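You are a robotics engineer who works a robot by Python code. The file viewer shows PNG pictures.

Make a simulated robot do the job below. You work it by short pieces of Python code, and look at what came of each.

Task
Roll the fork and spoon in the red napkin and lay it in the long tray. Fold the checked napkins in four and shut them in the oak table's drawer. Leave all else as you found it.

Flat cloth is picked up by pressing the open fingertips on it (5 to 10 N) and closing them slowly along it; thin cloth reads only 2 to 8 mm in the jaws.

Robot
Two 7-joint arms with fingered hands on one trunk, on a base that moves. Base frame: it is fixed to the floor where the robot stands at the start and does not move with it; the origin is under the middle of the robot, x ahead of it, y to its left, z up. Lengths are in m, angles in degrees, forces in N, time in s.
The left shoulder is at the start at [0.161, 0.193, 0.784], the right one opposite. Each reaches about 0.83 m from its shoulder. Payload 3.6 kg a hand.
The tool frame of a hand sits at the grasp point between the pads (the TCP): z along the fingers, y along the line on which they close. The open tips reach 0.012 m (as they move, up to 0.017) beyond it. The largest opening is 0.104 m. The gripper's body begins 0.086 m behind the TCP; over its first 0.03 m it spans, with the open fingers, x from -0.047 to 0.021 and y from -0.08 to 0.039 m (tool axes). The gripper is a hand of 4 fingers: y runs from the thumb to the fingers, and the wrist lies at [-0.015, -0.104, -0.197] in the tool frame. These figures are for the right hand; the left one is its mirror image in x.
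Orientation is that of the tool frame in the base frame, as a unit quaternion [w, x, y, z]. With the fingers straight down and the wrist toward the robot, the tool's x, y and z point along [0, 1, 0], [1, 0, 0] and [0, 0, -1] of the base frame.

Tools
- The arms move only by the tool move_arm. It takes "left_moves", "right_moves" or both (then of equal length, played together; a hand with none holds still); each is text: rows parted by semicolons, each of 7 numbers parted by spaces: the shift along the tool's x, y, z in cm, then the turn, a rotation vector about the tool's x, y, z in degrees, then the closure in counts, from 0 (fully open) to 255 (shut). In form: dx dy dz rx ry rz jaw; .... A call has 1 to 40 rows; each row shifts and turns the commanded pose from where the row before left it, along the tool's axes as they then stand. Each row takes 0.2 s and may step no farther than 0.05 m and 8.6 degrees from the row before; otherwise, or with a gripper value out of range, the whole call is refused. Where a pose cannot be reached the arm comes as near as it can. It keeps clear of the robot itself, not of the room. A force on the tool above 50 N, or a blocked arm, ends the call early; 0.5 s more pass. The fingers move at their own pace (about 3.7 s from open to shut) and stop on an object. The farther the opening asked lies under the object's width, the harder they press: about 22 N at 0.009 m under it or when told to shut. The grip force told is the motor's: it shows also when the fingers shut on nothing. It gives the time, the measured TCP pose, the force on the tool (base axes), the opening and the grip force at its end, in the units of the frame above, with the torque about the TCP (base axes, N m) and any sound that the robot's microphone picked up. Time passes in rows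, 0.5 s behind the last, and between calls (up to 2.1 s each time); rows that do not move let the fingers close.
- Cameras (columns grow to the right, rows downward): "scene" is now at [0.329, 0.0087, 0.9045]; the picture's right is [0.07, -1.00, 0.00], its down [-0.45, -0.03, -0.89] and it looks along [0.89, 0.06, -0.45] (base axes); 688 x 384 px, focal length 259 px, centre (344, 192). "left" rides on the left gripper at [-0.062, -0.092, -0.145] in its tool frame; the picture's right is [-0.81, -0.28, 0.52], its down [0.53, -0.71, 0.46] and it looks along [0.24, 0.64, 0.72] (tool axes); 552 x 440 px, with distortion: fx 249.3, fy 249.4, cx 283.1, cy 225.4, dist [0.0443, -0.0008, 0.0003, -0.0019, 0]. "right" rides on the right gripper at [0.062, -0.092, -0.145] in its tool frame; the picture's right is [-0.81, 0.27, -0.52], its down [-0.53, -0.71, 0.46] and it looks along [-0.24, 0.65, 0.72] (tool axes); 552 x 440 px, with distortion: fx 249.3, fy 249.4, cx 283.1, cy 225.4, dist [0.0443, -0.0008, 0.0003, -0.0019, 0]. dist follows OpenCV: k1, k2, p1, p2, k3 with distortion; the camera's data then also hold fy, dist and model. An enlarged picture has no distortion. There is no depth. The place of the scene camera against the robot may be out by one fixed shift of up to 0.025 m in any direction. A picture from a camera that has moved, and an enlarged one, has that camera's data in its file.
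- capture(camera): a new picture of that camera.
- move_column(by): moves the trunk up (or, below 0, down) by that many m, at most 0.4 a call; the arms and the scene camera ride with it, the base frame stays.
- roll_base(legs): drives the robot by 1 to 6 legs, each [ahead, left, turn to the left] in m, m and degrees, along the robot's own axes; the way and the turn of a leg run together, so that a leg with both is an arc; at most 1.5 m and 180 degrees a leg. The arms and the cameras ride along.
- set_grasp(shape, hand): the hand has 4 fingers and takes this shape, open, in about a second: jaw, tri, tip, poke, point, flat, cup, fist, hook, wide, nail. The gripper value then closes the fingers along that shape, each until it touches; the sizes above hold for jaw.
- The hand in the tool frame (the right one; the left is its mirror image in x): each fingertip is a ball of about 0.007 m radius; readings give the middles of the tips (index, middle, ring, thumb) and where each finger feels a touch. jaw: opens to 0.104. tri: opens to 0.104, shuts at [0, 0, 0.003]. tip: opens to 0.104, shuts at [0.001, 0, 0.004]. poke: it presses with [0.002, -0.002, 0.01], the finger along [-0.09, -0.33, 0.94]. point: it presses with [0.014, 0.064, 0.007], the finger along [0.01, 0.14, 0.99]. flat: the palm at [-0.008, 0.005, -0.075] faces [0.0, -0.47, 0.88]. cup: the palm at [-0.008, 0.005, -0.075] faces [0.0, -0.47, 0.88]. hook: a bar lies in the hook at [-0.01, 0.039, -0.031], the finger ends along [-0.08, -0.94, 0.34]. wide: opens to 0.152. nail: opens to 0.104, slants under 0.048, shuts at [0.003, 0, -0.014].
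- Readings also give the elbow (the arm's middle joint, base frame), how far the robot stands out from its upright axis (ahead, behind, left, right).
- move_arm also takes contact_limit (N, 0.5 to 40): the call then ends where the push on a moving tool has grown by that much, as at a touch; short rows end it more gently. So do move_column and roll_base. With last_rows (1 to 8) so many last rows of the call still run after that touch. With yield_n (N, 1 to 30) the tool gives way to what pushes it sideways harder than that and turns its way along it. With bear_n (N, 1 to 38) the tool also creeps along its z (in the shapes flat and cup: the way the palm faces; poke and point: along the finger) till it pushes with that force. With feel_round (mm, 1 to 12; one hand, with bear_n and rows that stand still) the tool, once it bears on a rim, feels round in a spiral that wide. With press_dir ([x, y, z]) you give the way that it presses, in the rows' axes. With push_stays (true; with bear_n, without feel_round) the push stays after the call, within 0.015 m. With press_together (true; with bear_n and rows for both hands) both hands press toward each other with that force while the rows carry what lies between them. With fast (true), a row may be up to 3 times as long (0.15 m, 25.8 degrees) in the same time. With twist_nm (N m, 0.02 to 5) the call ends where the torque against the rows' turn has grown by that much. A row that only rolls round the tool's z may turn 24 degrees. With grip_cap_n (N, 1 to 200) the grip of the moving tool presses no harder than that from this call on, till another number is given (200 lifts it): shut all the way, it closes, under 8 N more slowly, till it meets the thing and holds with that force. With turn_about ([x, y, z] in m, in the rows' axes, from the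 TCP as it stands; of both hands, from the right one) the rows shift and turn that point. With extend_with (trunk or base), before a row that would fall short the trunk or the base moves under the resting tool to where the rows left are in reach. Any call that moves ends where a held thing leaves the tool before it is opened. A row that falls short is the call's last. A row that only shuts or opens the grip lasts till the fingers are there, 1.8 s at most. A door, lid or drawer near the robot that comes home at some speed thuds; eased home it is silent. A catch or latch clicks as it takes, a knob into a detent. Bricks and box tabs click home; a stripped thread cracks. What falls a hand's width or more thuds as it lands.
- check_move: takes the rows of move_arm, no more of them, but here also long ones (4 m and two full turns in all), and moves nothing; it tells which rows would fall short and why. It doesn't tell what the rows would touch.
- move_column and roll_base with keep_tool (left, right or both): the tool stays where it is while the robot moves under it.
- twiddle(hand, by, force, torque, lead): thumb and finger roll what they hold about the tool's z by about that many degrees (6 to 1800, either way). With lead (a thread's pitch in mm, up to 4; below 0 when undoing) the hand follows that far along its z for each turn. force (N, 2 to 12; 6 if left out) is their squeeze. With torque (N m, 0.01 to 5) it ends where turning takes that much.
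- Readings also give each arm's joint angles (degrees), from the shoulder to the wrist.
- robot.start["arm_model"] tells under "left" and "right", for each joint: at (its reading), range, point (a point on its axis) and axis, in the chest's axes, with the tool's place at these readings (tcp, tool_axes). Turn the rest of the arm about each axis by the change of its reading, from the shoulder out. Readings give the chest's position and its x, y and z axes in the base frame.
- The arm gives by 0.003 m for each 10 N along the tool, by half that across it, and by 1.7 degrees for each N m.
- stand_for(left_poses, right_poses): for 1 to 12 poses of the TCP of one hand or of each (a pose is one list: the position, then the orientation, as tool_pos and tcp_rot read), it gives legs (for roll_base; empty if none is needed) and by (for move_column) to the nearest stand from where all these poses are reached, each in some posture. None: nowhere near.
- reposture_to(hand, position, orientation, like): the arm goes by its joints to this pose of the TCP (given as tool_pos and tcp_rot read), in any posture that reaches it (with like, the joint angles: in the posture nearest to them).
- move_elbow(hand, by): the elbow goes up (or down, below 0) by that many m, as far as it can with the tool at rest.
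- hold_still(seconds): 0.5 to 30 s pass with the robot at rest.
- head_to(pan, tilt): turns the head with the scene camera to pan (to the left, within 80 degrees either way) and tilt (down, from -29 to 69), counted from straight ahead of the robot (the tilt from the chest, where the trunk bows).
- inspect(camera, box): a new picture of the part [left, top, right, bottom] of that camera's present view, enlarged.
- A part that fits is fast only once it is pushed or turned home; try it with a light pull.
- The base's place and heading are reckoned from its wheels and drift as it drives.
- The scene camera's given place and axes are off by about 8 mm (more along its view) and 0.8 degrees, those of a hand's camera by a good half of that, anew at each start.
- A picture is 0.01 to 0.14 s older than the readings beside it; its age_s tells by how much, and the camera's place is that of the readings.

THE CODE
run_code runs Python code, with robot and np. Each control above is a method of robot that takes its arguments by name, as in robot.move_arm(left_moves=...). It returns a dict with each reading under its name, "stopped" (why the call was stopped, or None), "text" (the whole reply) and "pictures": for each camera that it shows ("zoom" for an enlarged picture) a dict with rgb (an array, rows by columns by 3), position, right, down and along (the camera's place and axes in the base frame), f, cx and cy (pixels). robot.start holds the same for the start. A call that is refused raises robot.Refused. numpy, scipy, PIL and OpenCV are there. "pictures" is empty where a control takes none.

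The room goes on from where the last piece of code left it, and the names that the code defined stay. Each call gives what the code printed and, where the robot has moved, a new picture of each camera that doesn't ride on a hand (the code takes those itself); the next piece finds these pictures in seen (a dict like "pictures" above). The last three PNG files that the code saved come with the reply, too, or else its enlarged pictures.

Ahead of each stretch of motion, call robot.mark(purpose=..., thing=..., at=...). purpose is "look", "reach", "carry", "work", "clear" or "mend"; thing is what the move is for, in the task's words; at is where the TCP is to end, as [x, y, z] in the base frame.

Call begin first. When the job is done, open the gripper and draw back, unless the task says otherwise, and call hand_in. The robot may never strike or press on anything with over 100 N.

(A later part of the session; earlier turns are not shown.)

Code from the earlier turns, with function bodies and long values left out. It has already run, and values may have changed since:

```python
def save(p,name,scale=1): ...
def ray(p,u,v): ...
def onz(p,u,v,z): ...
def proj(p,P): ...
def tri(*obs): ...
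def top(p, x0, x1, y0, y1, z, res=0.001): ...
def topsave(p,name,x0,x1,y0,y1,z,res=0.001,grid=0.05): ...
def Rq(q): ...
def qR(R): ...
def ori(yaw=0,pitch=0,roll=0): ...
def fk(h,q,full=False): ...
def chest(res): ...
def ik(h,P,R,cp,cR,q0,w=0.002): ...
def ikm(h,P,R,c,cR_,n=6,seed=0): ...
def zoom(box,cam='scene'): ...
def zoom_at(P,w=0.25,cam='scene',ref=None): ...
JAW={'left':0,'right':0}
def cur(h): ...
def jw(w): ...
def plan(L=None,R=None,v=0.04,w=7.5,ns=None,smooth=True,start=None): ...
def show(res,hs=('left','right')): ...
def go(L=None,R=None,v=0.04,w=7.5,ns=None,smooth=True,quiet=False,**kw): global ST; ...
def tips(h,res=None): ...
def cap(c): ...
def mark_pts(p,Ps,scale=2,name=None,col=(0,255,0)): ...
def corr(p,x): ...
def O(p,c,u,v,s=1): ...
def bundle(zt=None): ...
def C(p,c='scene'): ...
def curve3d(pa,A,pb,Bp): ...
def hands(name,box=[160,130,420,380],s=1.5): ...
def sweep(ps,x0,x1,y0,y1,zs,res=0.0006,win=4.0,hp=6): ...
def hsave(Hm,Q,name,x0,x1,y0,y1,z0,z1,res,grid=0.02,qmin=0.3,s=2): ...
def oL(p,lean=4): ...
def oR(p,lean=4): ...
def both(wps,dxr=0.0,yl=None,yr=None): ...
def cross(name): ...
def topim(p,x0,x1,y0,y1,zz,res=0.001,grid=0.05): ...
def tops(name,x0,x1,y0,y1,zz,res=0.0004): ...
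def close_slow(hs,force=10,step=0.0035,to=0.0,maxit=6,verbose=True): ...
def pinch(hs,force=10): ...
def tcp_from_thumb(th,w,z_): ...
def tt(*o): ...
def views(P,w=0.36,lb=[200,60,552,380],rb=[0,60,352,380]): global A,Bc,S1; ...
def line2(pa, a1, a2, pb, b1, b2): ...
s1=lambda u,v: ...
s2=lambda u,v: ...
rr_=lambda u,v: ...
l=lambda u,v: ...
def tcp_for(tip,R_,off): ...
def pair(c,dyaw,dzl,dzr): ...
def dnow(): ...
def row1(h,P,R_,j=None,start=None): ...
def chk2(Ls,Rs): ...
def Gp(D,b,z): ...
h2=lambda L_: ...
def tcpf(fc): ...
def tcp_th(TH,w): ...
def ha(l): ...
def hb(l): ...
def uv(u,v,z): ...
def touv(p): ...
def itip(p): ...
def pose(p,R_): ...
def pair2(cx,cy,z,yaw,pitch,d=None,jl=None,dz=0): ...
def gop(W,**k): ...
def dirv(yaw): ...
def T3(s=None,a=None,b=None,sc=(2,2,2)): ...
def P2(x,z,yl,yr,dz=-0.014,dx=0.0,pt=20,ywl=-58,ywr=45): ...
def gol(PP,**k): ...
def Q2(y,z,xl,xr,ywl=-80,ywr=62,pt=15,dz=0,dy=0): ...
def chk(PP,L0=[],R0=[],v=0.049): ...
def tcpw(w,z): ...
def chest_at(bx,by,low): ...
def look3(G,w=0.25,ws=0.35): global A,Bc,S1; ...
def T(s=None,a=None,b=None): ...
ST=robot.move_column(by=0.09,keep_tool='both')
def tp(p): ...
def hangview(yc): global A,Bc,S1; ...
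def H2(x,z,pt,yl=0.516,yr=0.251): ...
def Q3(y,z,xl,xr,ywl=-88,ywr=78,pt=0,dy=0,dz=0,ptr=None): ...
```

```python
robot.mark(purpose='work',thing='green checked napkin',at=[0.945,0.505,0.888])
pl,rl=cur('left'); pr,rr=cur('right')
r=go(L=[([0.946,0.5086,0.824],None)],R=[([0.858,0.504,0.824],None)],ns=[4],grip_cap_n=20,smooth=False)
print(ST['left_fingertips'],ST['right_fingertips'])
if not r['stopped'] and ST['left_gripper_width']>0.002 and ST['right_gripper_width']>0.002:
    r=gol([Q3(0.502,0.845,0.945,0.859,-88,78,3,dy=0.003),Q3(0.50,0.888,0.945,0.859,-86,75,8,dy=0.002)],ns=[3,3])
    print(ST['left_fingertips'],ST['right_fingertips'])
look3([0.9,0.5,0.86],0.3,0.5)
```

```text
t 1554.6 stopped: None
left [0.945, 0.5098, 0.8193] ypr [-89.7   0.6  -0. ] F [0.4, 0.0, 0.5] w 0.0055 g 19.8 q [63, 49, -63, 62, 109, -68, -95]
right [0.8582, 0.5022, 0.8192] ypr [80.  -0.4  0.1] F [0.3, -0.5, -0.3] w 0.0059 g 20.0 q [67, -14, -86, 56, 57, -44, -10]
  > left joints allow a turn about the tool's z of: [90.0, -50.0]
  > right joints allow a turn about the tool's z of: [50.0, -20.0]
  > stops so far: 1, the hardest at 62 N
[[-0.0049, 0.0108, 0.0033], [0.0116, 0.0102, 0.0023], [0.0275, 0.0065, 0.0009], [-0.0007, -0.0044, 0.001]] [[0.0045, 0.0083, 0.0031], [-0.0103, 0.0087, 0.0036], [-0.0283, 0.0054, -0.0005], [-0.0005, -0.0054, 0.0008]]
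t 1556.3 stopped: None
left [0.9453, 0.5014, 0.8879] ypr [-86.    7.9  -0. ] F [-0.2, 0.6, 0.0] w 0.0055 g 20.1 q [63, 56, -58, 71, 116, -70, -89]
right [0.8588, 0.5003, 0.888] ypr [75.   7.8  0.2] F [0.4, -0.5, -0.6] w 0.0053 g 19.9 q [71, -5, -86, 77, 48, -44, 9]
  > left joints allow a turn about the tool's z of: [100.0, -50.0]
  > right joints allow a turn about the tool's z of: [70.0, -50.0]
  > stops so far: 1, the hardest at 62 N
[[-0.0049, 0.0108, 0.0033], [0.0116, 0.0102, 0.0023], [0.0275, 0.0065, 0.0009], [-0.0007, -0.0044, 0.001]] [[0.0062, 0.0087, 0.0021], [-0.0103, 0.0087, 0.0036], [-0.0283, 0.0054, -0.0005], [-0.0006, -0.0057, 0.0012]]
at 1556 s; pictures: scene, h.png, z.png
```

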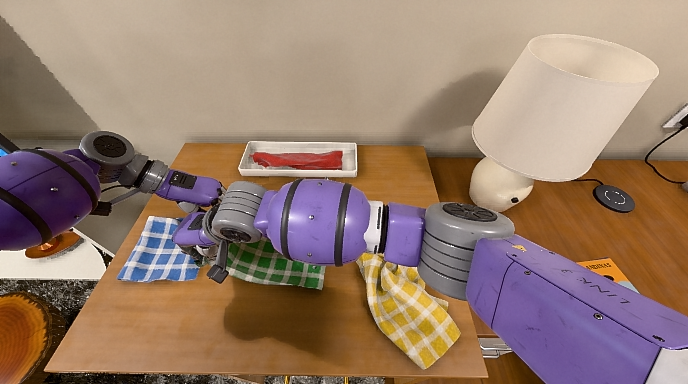

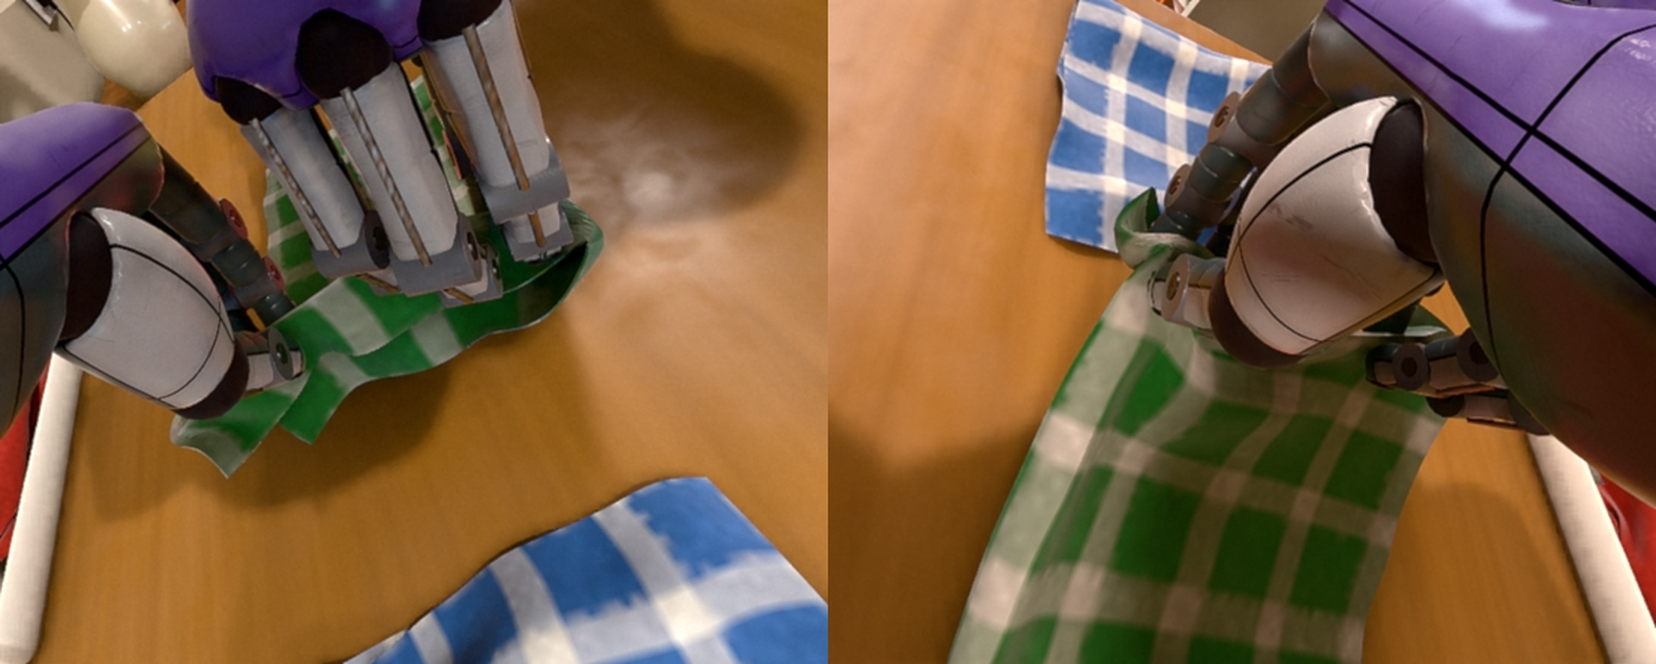

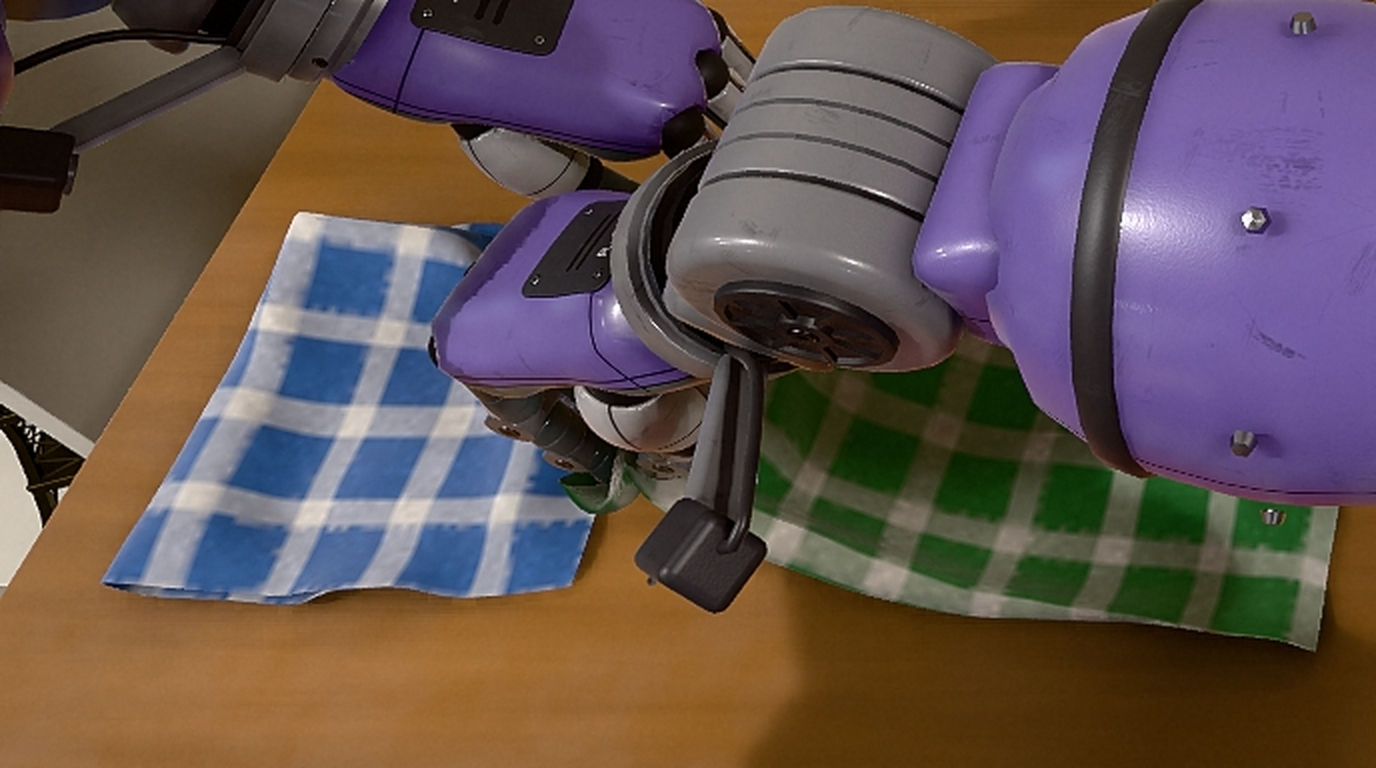

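```python
robot.mark(purpose='work',thing='green checked napkin',at=[0.945,0.53,1.11])
def Qg(y,z,**k):
    a=dict(xl=0.945,xr=0.859,ywl=-84,ywr=72,pt=12); a.update(k); return Q3(y,z,**a)
r=gol([Qg(0.51,0.99),Qg(0.53,1.11)],ns=[5,7])
print(ST['left_fingertips'],ST['right_fingertips'])
hangview(0.5)
```

```text
t 1559.3 stopped: None
left [0.9452, 0.5294, 1.1104] ypr [-84.   11.8  -0. ] F [-0.2, 0.6, 0.2] w 0.0055 g 20.4 q [81, 65, -50, 80, 123, -88, -70]
right [0.8589, 0.53, 1.1095] ypr [71.8 11.9 -0.3] F [1.1, -0.5, -0.3] w 0.0053 g 19.5 q [105, -7, -87, 88, 65, -50, 32]
  > left joints allow a turn about the tool's z of: [100.0, -230.0]
  > right joints allow a turn about the tool's z of: [60.0, -60.0]
  > stops so far: 1, the hardest at 62 N
[[-0.0049, 0.0108, 0.0033], [0.0116, 0.0102, 0.0023], [0.0275, 0.0065, 0.0009], [-0.0007, -0.0044, 0.001]] [[0.0062, 0.0087, 0.0021], [-0.0103, 0.0087, 0.0036], [-0.0287, 0.0059, 0.0001], [-0.0015, -0.005, 0.0011]]
at 1560 s; pictures: scene, z.png, h.png
```

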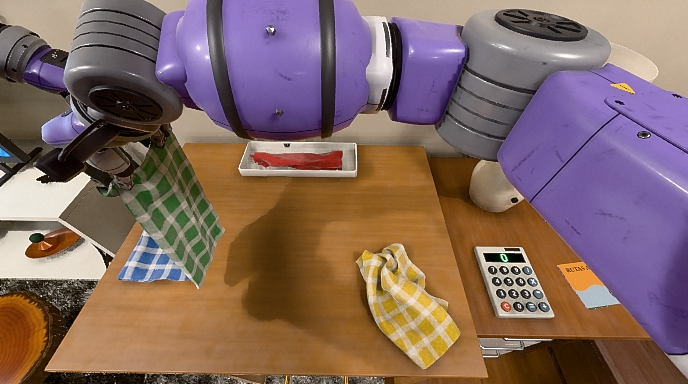

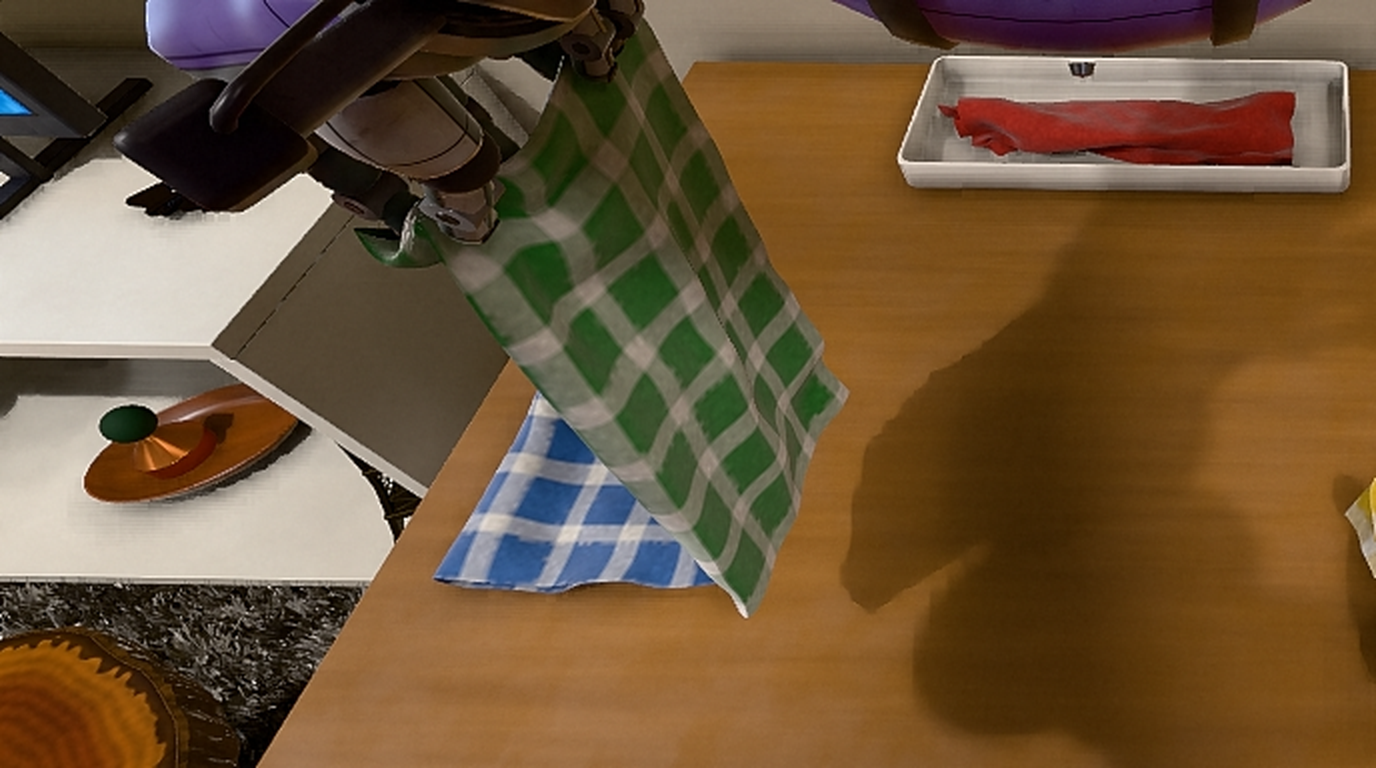

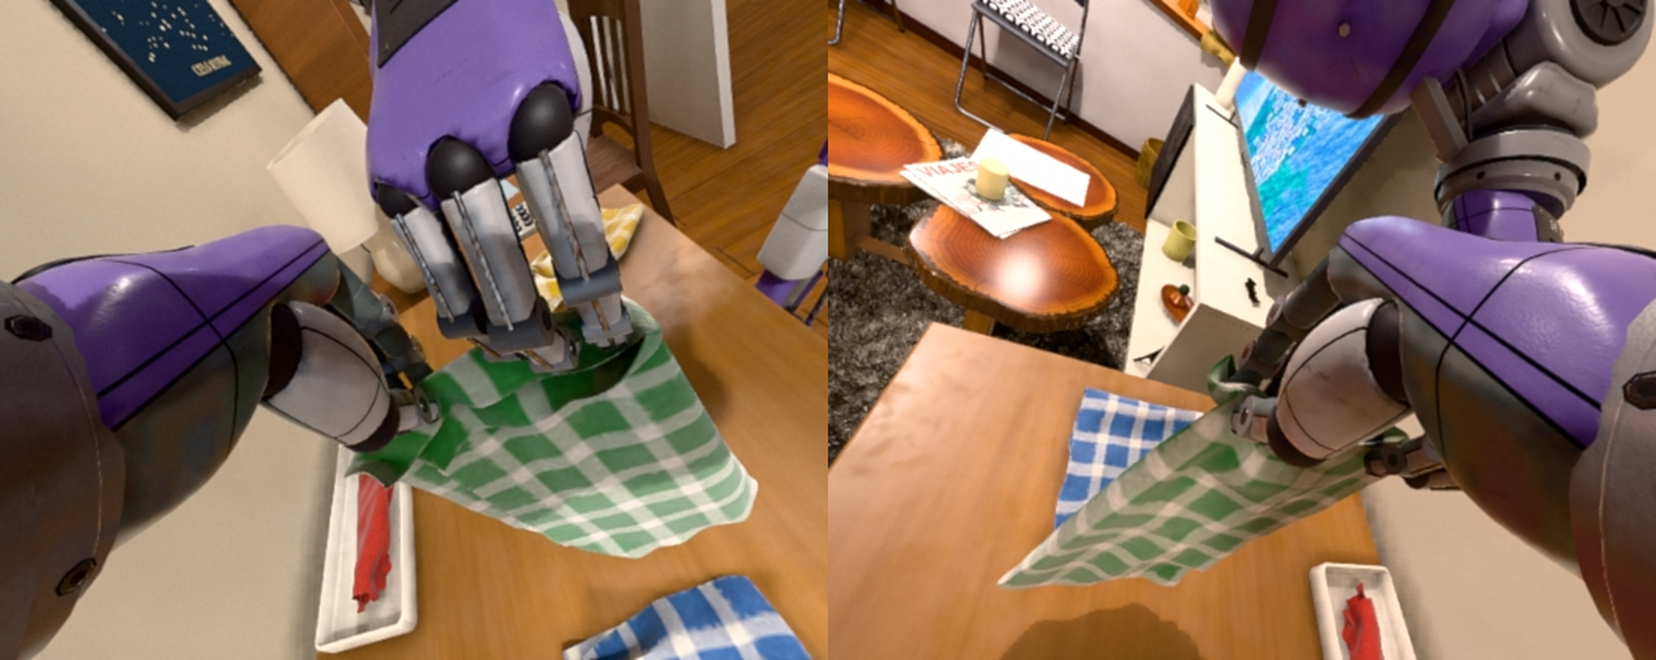

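```python
print(T(s=(745,616),b=(999,585)))
print(T(s=(745,616),a=(756,487)))
print(T(s=(848,392),b=(1175,584)))
print(T(s=(848,392),a=(590,548)))
look3([0.9,0.53,0.85],0.35,0.4)
```

```text
([0.8056, 0.5128, 0.8606], [0.0001, 0.0001])
([0.8096, 0.5179, 0.8509], [0.0008, 0.0008])
([0.9579, 0.5168, 0.8278], [0.0006, 0.0006])
([0.9525, 0.5173, 0.8293], [0.005, 0.005])
at 1560 s; pictures: h.png, z.png
```

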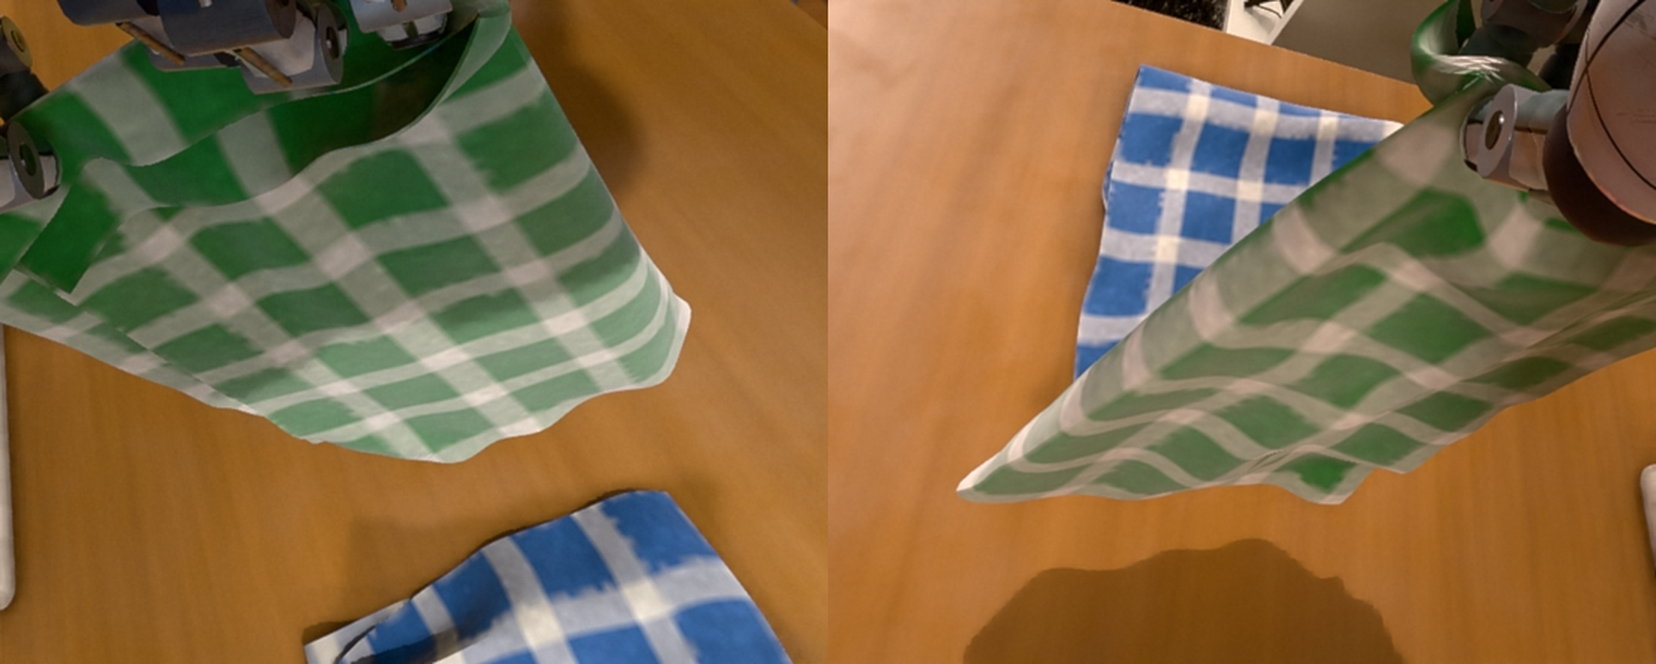

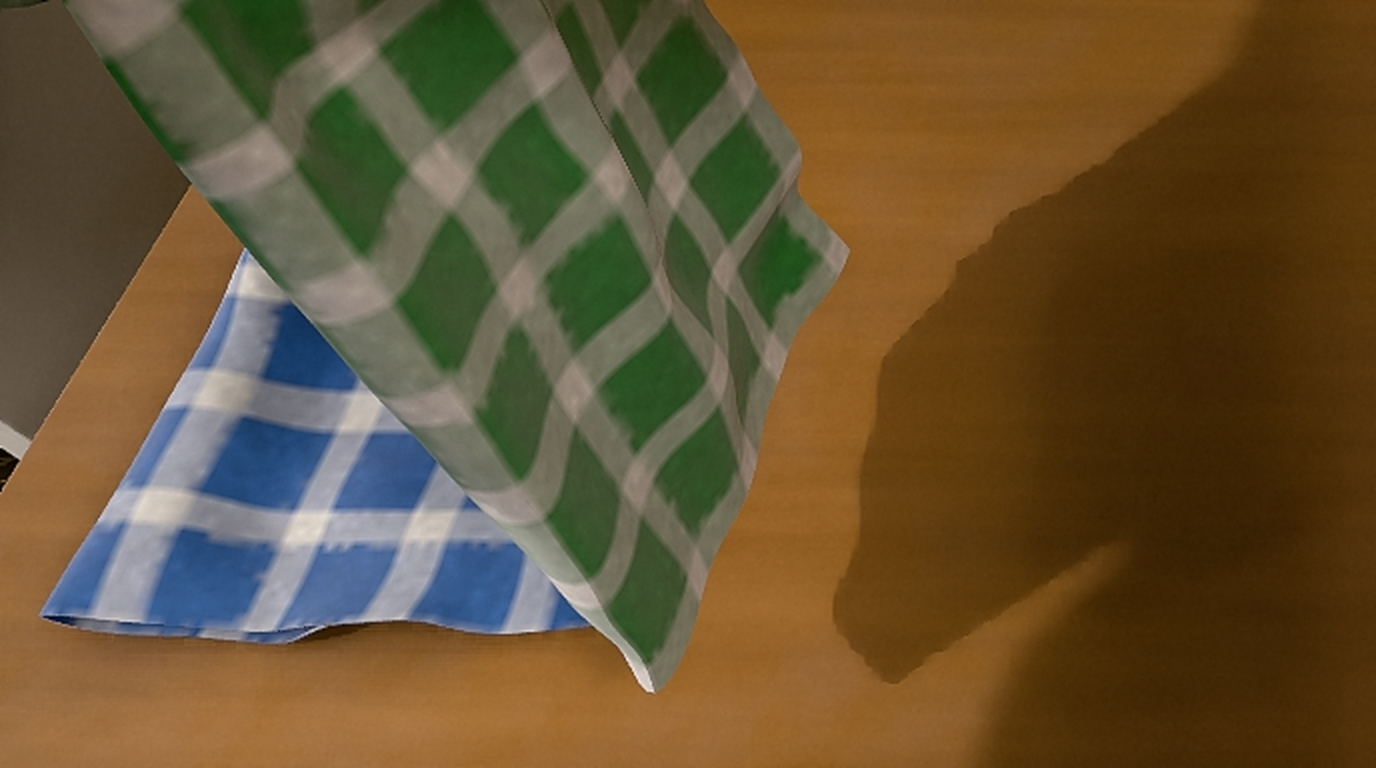

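```python
print([l for l in ST['text'].split('\n') if 'stands out' in l or 'base' in l][:4])
robot.mark(purpose='carry',thing='green checked napkin',at=[0.795,0.73,1.11])
ST=robot.roll_base(legs=[[-0.15,0.20,0]])
show(ST,['left','right'])
print([l for l in ST['text'].split('\n') if 'stands out' in l or 'base' in l][:4])
print(ST['left_fingertips'],ST['right_fingertips'])
p=cap('scene'); topsave(C(p),'t.png',0.6,1.2,0.2,0.85,0.803)
look3([0.75,0.73,0.85],0.4,0.5)
```

```text
['stands out: [0.51, 0.26, 0.56, 0.26]']
t 1562.9 stopped: None
left [0.7966, 0.7276, 1.1104] ypr [-83.9  11.8  -0.1] F [-0.6, 0.6, 0.5] w 0.0055 g 20.4 q [81, 65, -50, 80, 123, -88, -70]
right [0.7103, 0.7281, 1.1097] ypr [71.9 11.9 -0.3] F [0.9, -0.7, -0.1] w 0.0053 g 20.2 q [105, -7, -87, 88, 65, -50, 32]
  > stops so far: 1, the hardest at 62 N
['stands out: [0.51, 0.26, 0.56, 0.26]']
[[-0.0049, 0.0108, 0.0033], [0.0116, 0.0102, 0.0023], [0.0275, 0.0065, 0.0009], [-0.0007, -0.0044, 0.001]] [[0.0062, 0.0087, 0.0021], [-0.0103, 0.0087, 0.0036], [-0.0287, 0.0059, 0.0001], [-0.0015, -0.005, 0.0011]]
at 1564 s; pictures: scene, t.png, h.png, z.png
```

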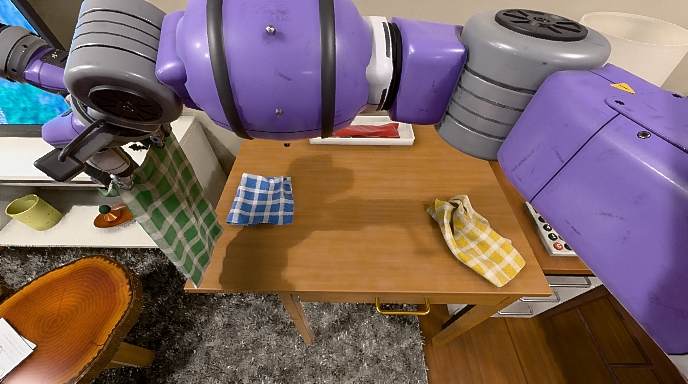

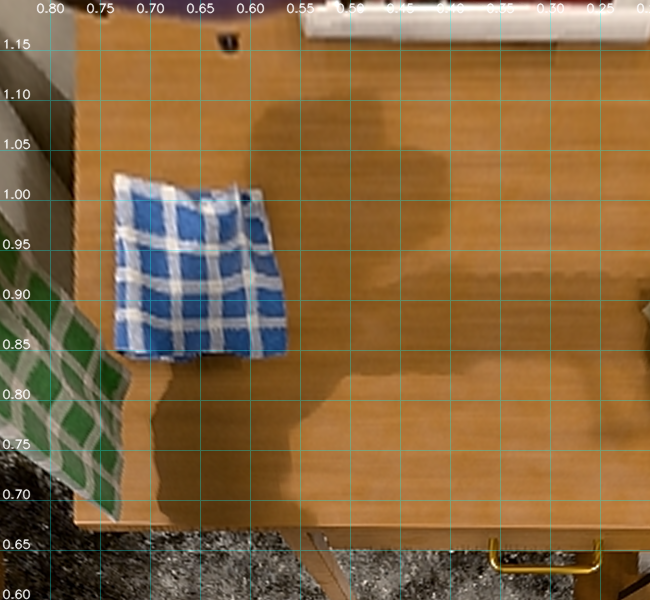

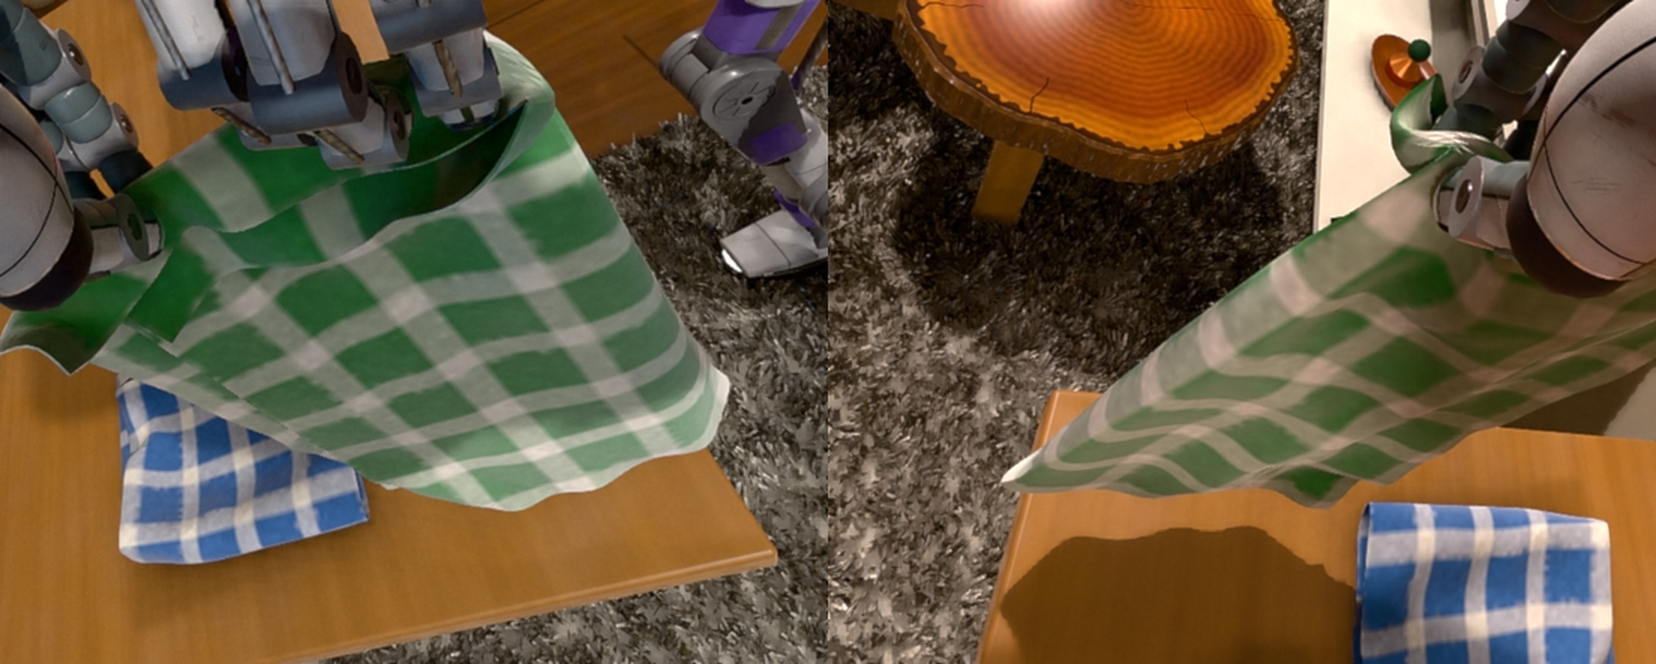

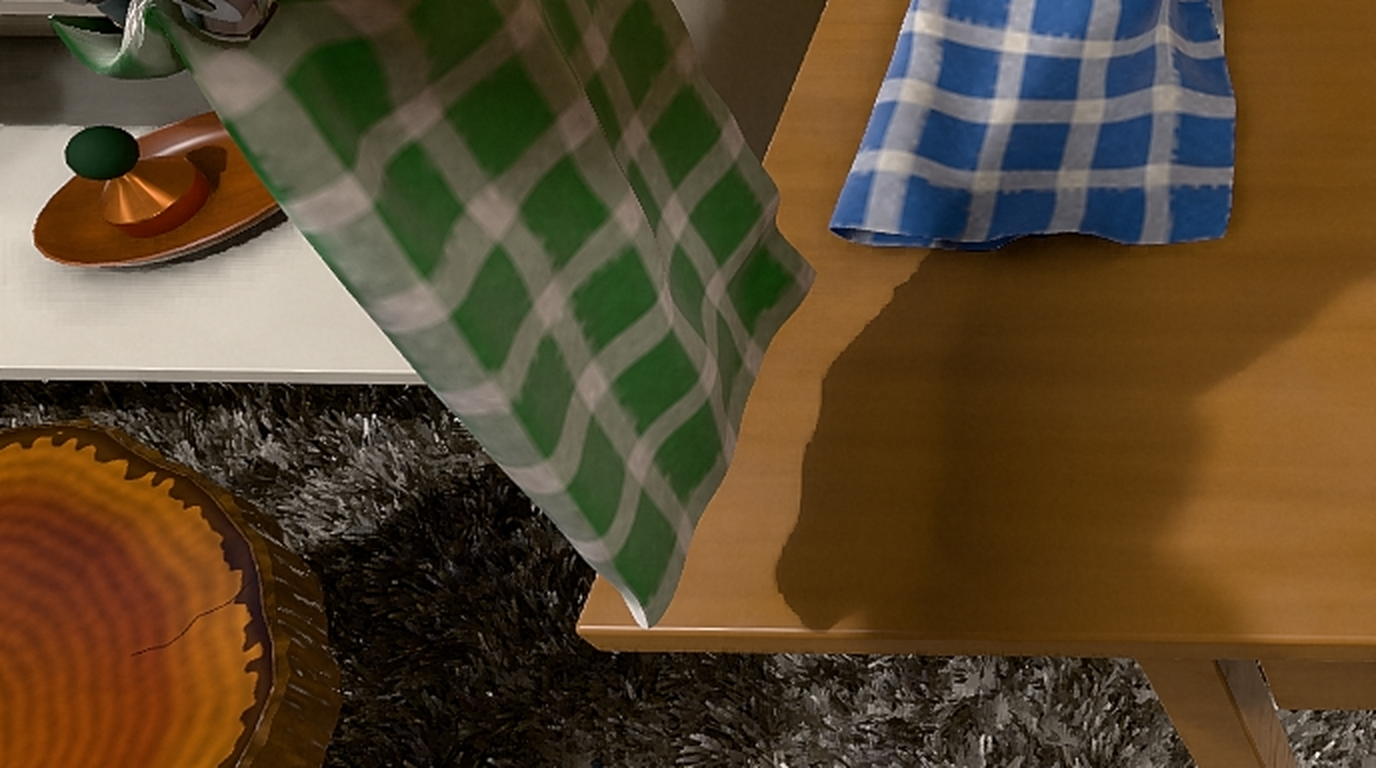

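```python
def Qg(y,z,**k):
    a=dict(xl=0.799,xr=0.713,ywl=-84,ywr=72,pt=12); a.update(k); return Q3(y,z,**a)
robot.mark(purpose='work',thing='green checked napkin',at=[0.713,0.56,0.935])
r=gol([Qg(0.745,1.095,dz=0.009),Qg(0.735,1.072,dz=0.009),Qg(0.712,1.054,dz=0.008),Qg(0.665,1.028,dz=0.006)],ns=[4,3,3,4])
print(ST['left_fingertips'],ST['right_fingertips'])
look3([0.76,0.70,0.83],0.35,0.4)
```

```text
t 1567.0 stopped: None
left [0.7989, 0.6646, 1.0349] ypr [-83.9  11.8  -0.1] F [-0.4, 0.5, 0.3] w 0.0055 g 19.9 q [72, 62, -54, 88, 119, -74, -69]
right [0.7132, 0.6649, 1.0281] ypr [71.9 12.1 -0.3] F [1.0, -0.8, 0.3] w 0.0053 g 19.9 q [97, 4, -93, 99, 53, -44, 36]
  > left joints allow a turn about the tool's z of: [120.0, -210.0]
  > right joints allow a turn about the tool's z of: [100.0, -90.0]
  > stops so far: 1, the hardest at 62 N
[[-0.0049, 0.0108, 0.0033], [0.0116, 0.0102, 0.0023], [0.0275, 0.0065, 0.0009], [-0.0007, -0.0044, 0.001]] [[0.0062, 0.0087, 0.0021], [-0.0103, 0.0087, 0.0036], [-0.0281, 0.0054, 0.0004], [-0.0015, -0.005, 0.0011]]
at 1567 s; pictures: scene, h.png, z.png
```

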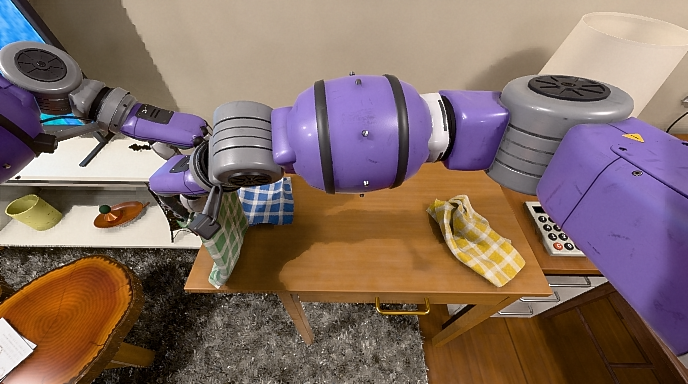

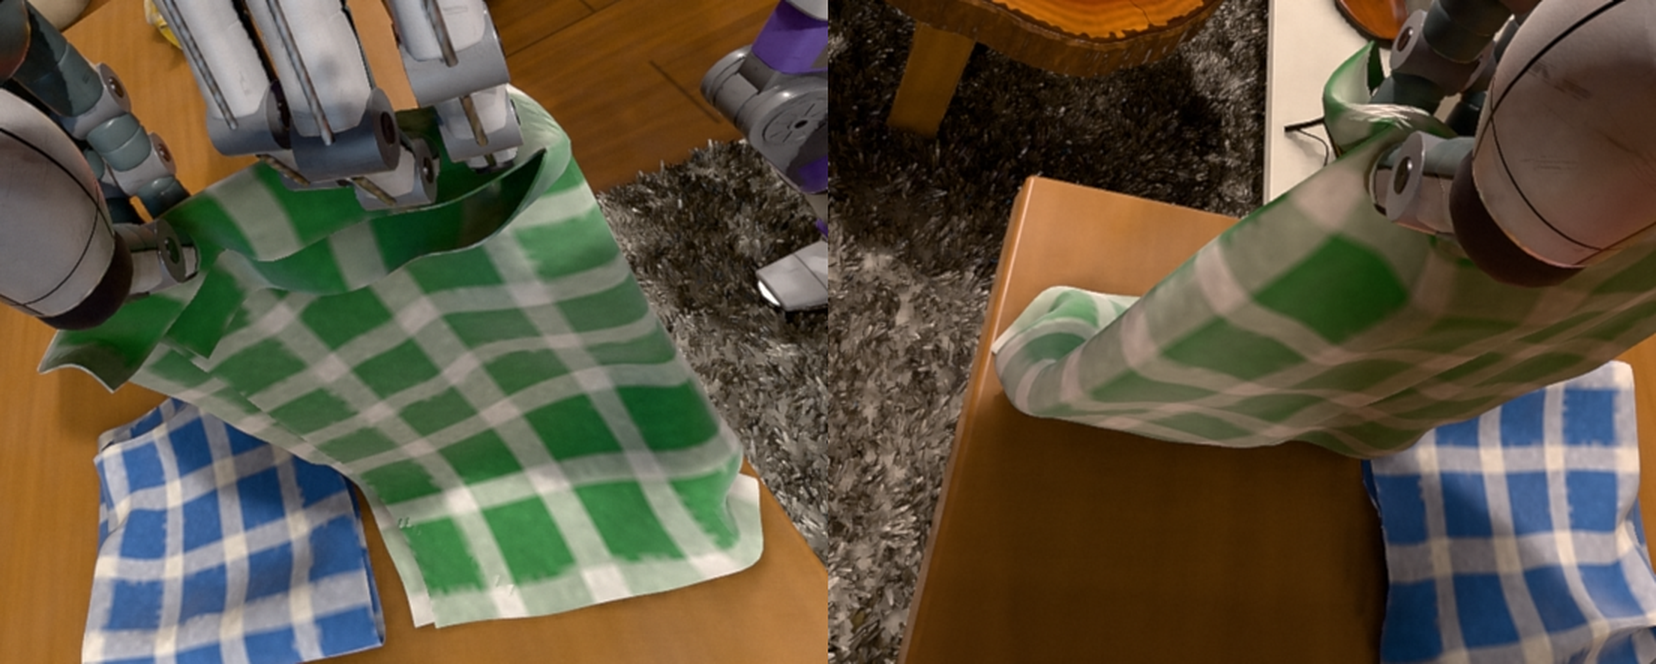

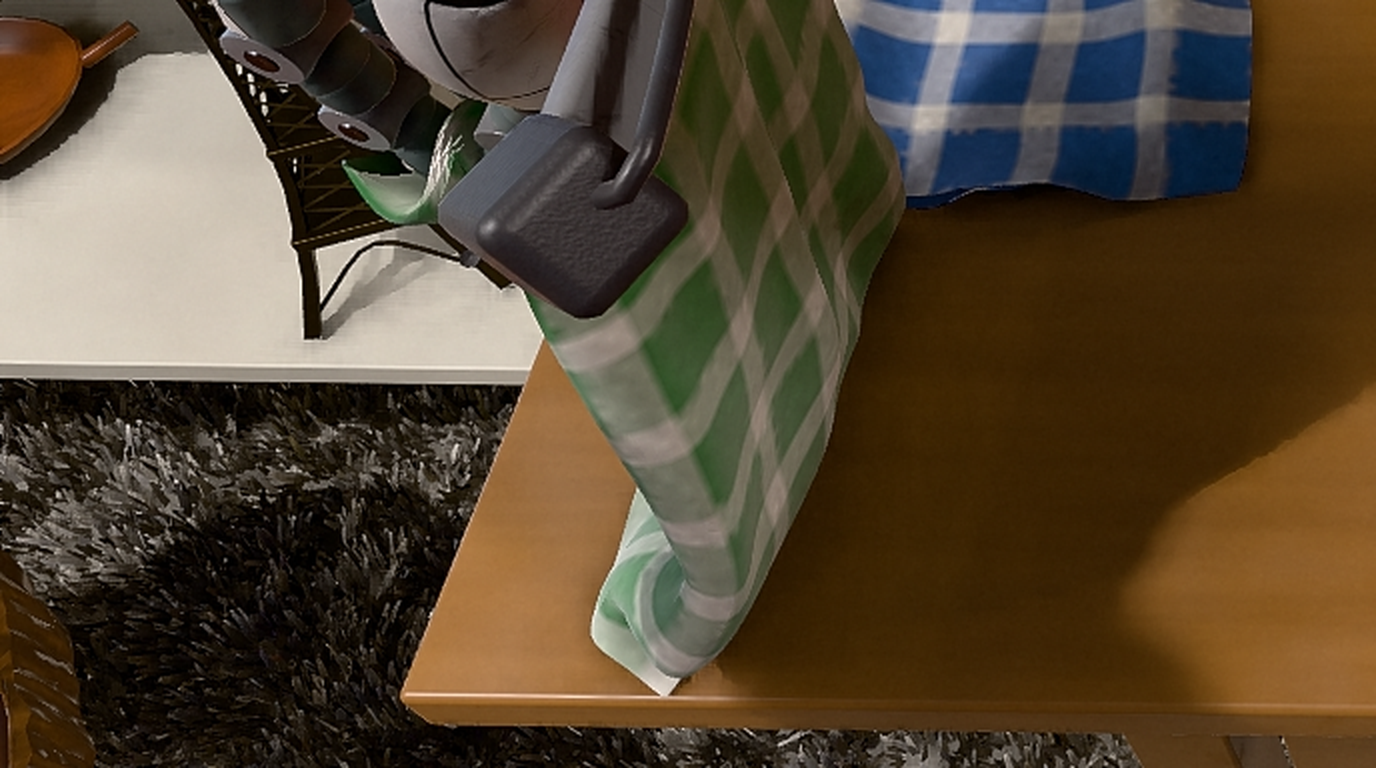

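```python
def Qg(y,z,**k):
    a=dict(xl=0.804,xr=0.718,ywl=-84,ywr=72,pt=12); a.update(k); return Q3(y,z,**a)
PP=[Qg(0.72,1.085,dz=0.008),Qg(0.80,1.11,dz=0.009),Qg(0.815,1.06,dz=0.009),Qg(0.80,1.015,dz=0.009)]
print(chk(PP+[Qg(0.70,1.005),Qg(0.64,0.99),Qg(0.59,0.965),Qg(0.555,0.935)]))
robot.mark(purpose='mend',thing='green checked napkin',at=[0.718,0.80,1.015])
r=gol(PP,ns=[4,5,4,4])
print(ST['left_fingertips'],ST['right_fingertips'])
look3([0.76,0.78,0.82],0.35,0.4)
```

```text
right hand would fall short: row 3 (row 3: joint 2 at its end (1 is at the shoulder); short by 0.022 m and 0.0 degrees; another posture of the arm reaches the last pose; with extend_with the robot looks for a place from which the rows are in reach)
NOT MOVED right hand would fall short: row 11, 12, 13 (row 11: joint 2 at its end (1 is at the shoulder); short by 0.006 m and 0.0 degrees; another posture of the arm reaches the last pose; with extend_with the robot looks for a place from which the rows are in reach)
left fingertips at the last pose, as now bent (base frame): [[0.8, 0.788, 1.022], [0.817, 0.791, 1.023], [0.832, 0.797, 1.024], [0.803, 0.804, 1.022]]
right fingertips at the last pose, as now bent (base frame): [[0.714, 0.809, 1.014], [0.731, 0.805, 1.014], [0.746, 0.796, 1.016], [0.717, 0.795, 1.013]]
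[[-0.0049, 0.0108, 0.0033], [0.0116, 0.0102, 0.0023], [0.0275, 0.0065, 0.0009], [-0.0007, -0.0044, 0.001]] [[0.0062, 0.0087, 0.0021], [-0.0103, 0.0087, 0.0036], [-0.0281, 0.0054, 0.0004], [-0.0015, -0.005, 0.0011]]
at 1568 s; pictures: scene, h.png, z.png
```

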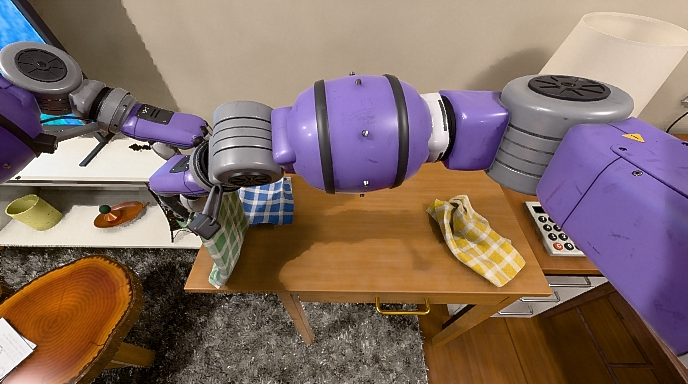

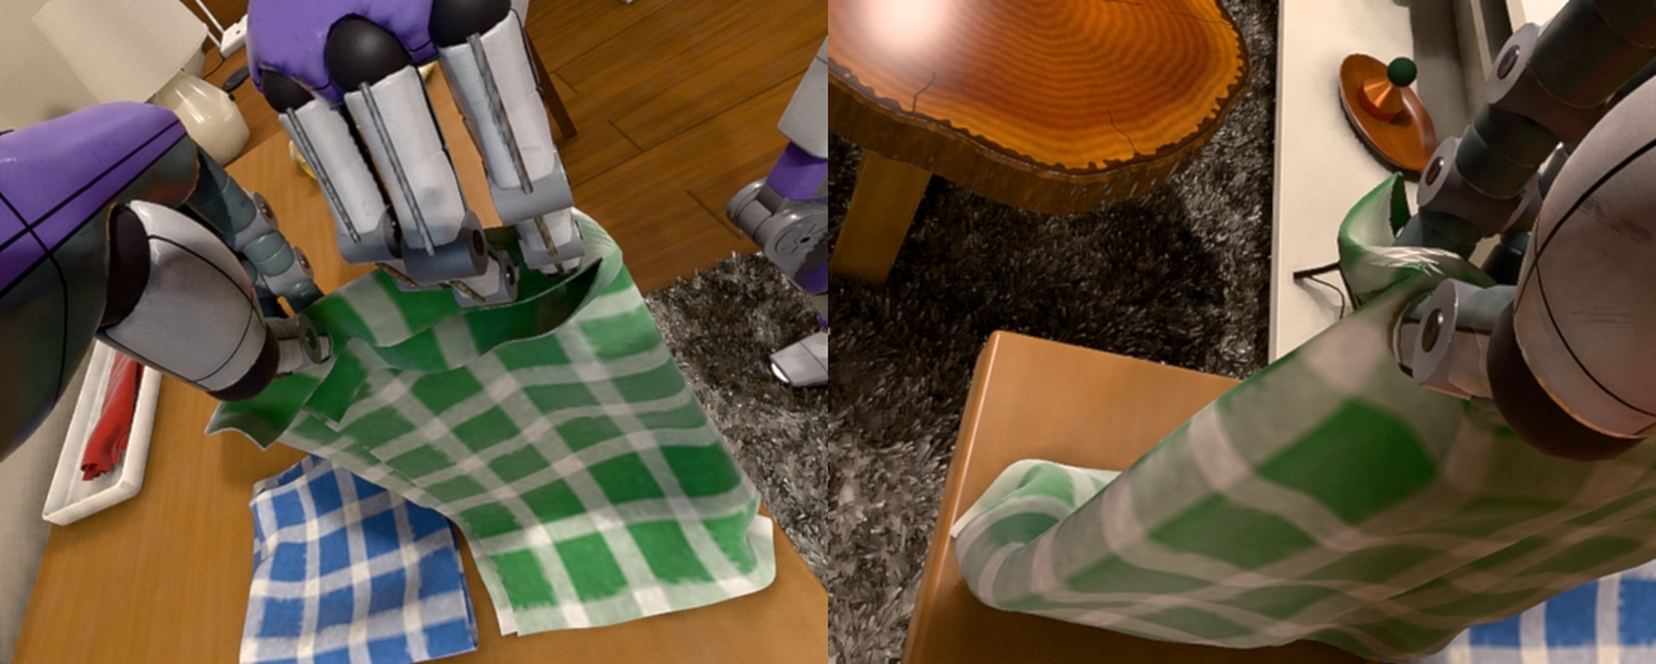

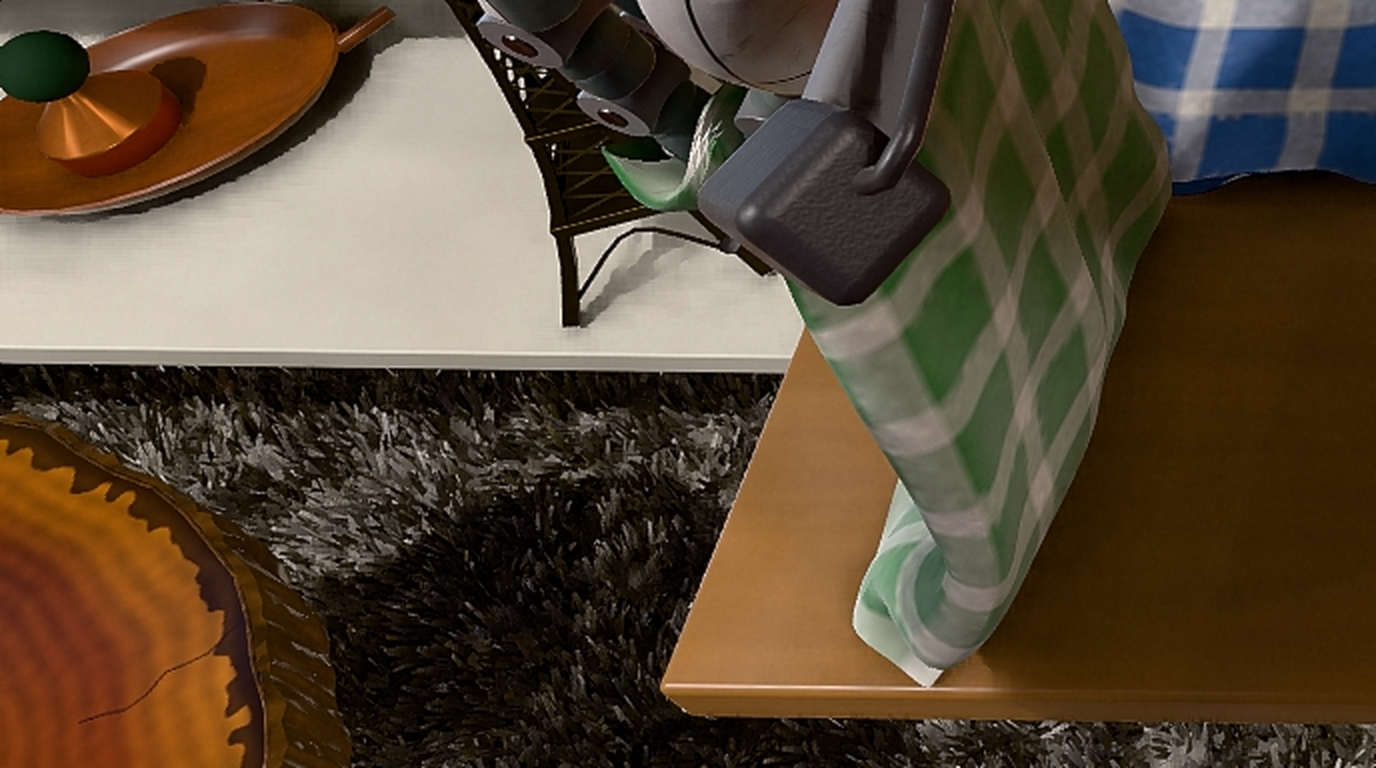

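```python
for ptr,ywr in [(20,72),(24,76),(28,78),(22,82)]:
    k=dict(ptr=ptr,ywr=ywr)
    PP=[Qg(0.72,1.085,dz=0.008),Qg(0.80,1.11,dz=0.009,**k),Qg(0.812,1.06,dz=0.009,**k),Qg(0.80,1.015,dz=0.009,**k)]
    m,e,n=plan([p[0] for p in PP],[p[1] for p in PP],ns=[4,5,4,4]); print(ptr,ywr,robot.check_move(**m)['text'][:200])
```

```text
20 72 every row is in reach
left fingertips at the last pose, as now bent (base frame): [[0.8, 0.788, 1.022], [0.817, 0.791, 1.023], [0.832, 0.797, 1.024], [0.803, 0.804, 1.022]]
right fingertips at the las
24 76 every row is in reach
left fingertips at the last pose, as now bent (base frame): [[0.8, 0.788, 1.022], [0.817, 0.791, 1.023], [0.832, 0.797, 1.024], [0.803, 0.804, 1.022]]
right fingertips at the las
28 78 every row is in reach
left fingertips at the last pose, as now bent (base frame): [[0.8, 0.788, 1.022], [0.817, 0.791, 1.023], [0.832, 0.797, 1.024], [0.803, 0.804, 1.022]]
right fingertips at the las
22 82 every row is in reach
left fingertips at the last pose, as now bent (base frame): [[0.8, 0.788, 1.022], [0.817, 0.791, 1.023], [0.832, 0.797, 1.024], [0.803, 0.804, 1.022]]
right fingertips at the las
at 1568 s; pictures: scene
```

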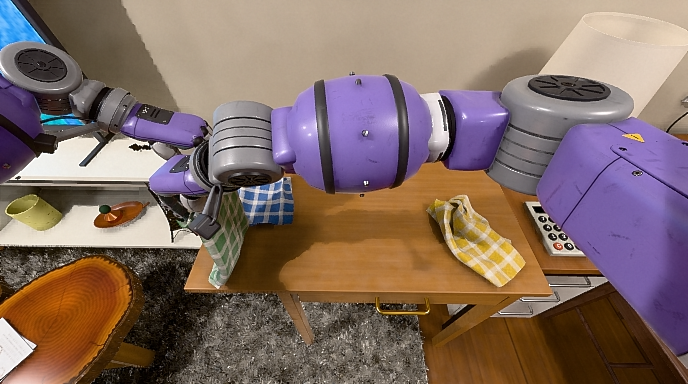

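```python
k=dict(ptr=20,ywr=72)
PP=[Qg(0.72,1.085,dz=0.008),Qg(0.80,1.11,dz=0.009,**k),Qg(0.812,1.06,dz=0.009,**k),Qg(0.80,1.015,dz=0.009,**k)]
robot.mark(purpose='mend',thing='green checked napkin',at=[0.718,0.80,1.015])
r=gol(PP,ns=[4,5,4,4])
print(ST['left_fingertips'],ST['right_fingertips'])
look3([0.76,0.78,0.82],0.35,0.4)
```

```text
t 1571.4 stopped: None
left [0.804, 0.7999, 1.0229] ypr [-84.   12.1  -0.1] F [-1.3, 0.4, 0.1] w 0.0055 g 20.0 q [74, 62, -50, 60, 121, -92, -90]
right [0.717, 0.7999, 1.0148] ypr [72.2 20.   0.3] F [1.6, -0.5, 0.2] w 0.0053 g 20.1 q [89, -17, -92, 71, 48, -35, 30]
  > left joints allow a turn about the tool's z of: [80.0, -250.0]
  > right joints allow a turn about the tool's z of: [30.0, -10.0]
  > stops so far: 1, the hardest at 62 N
[[-0.0049, 0.0108, 0.0033], [0.0116, 0.0102, 0.0023], [0.0275, 0.0065, 0.0009], [-0.0007, -0.0044, 0.001]] [[0.0062, 0.0087, 0.0021], [-0.0103, 0.0087, 0.0036], [-0.0283, 0.0064, 0.0006], [-0.0003, -0.0061, 0.0009]]
at 1572 s; pictures: scene, h.png, z.png
```

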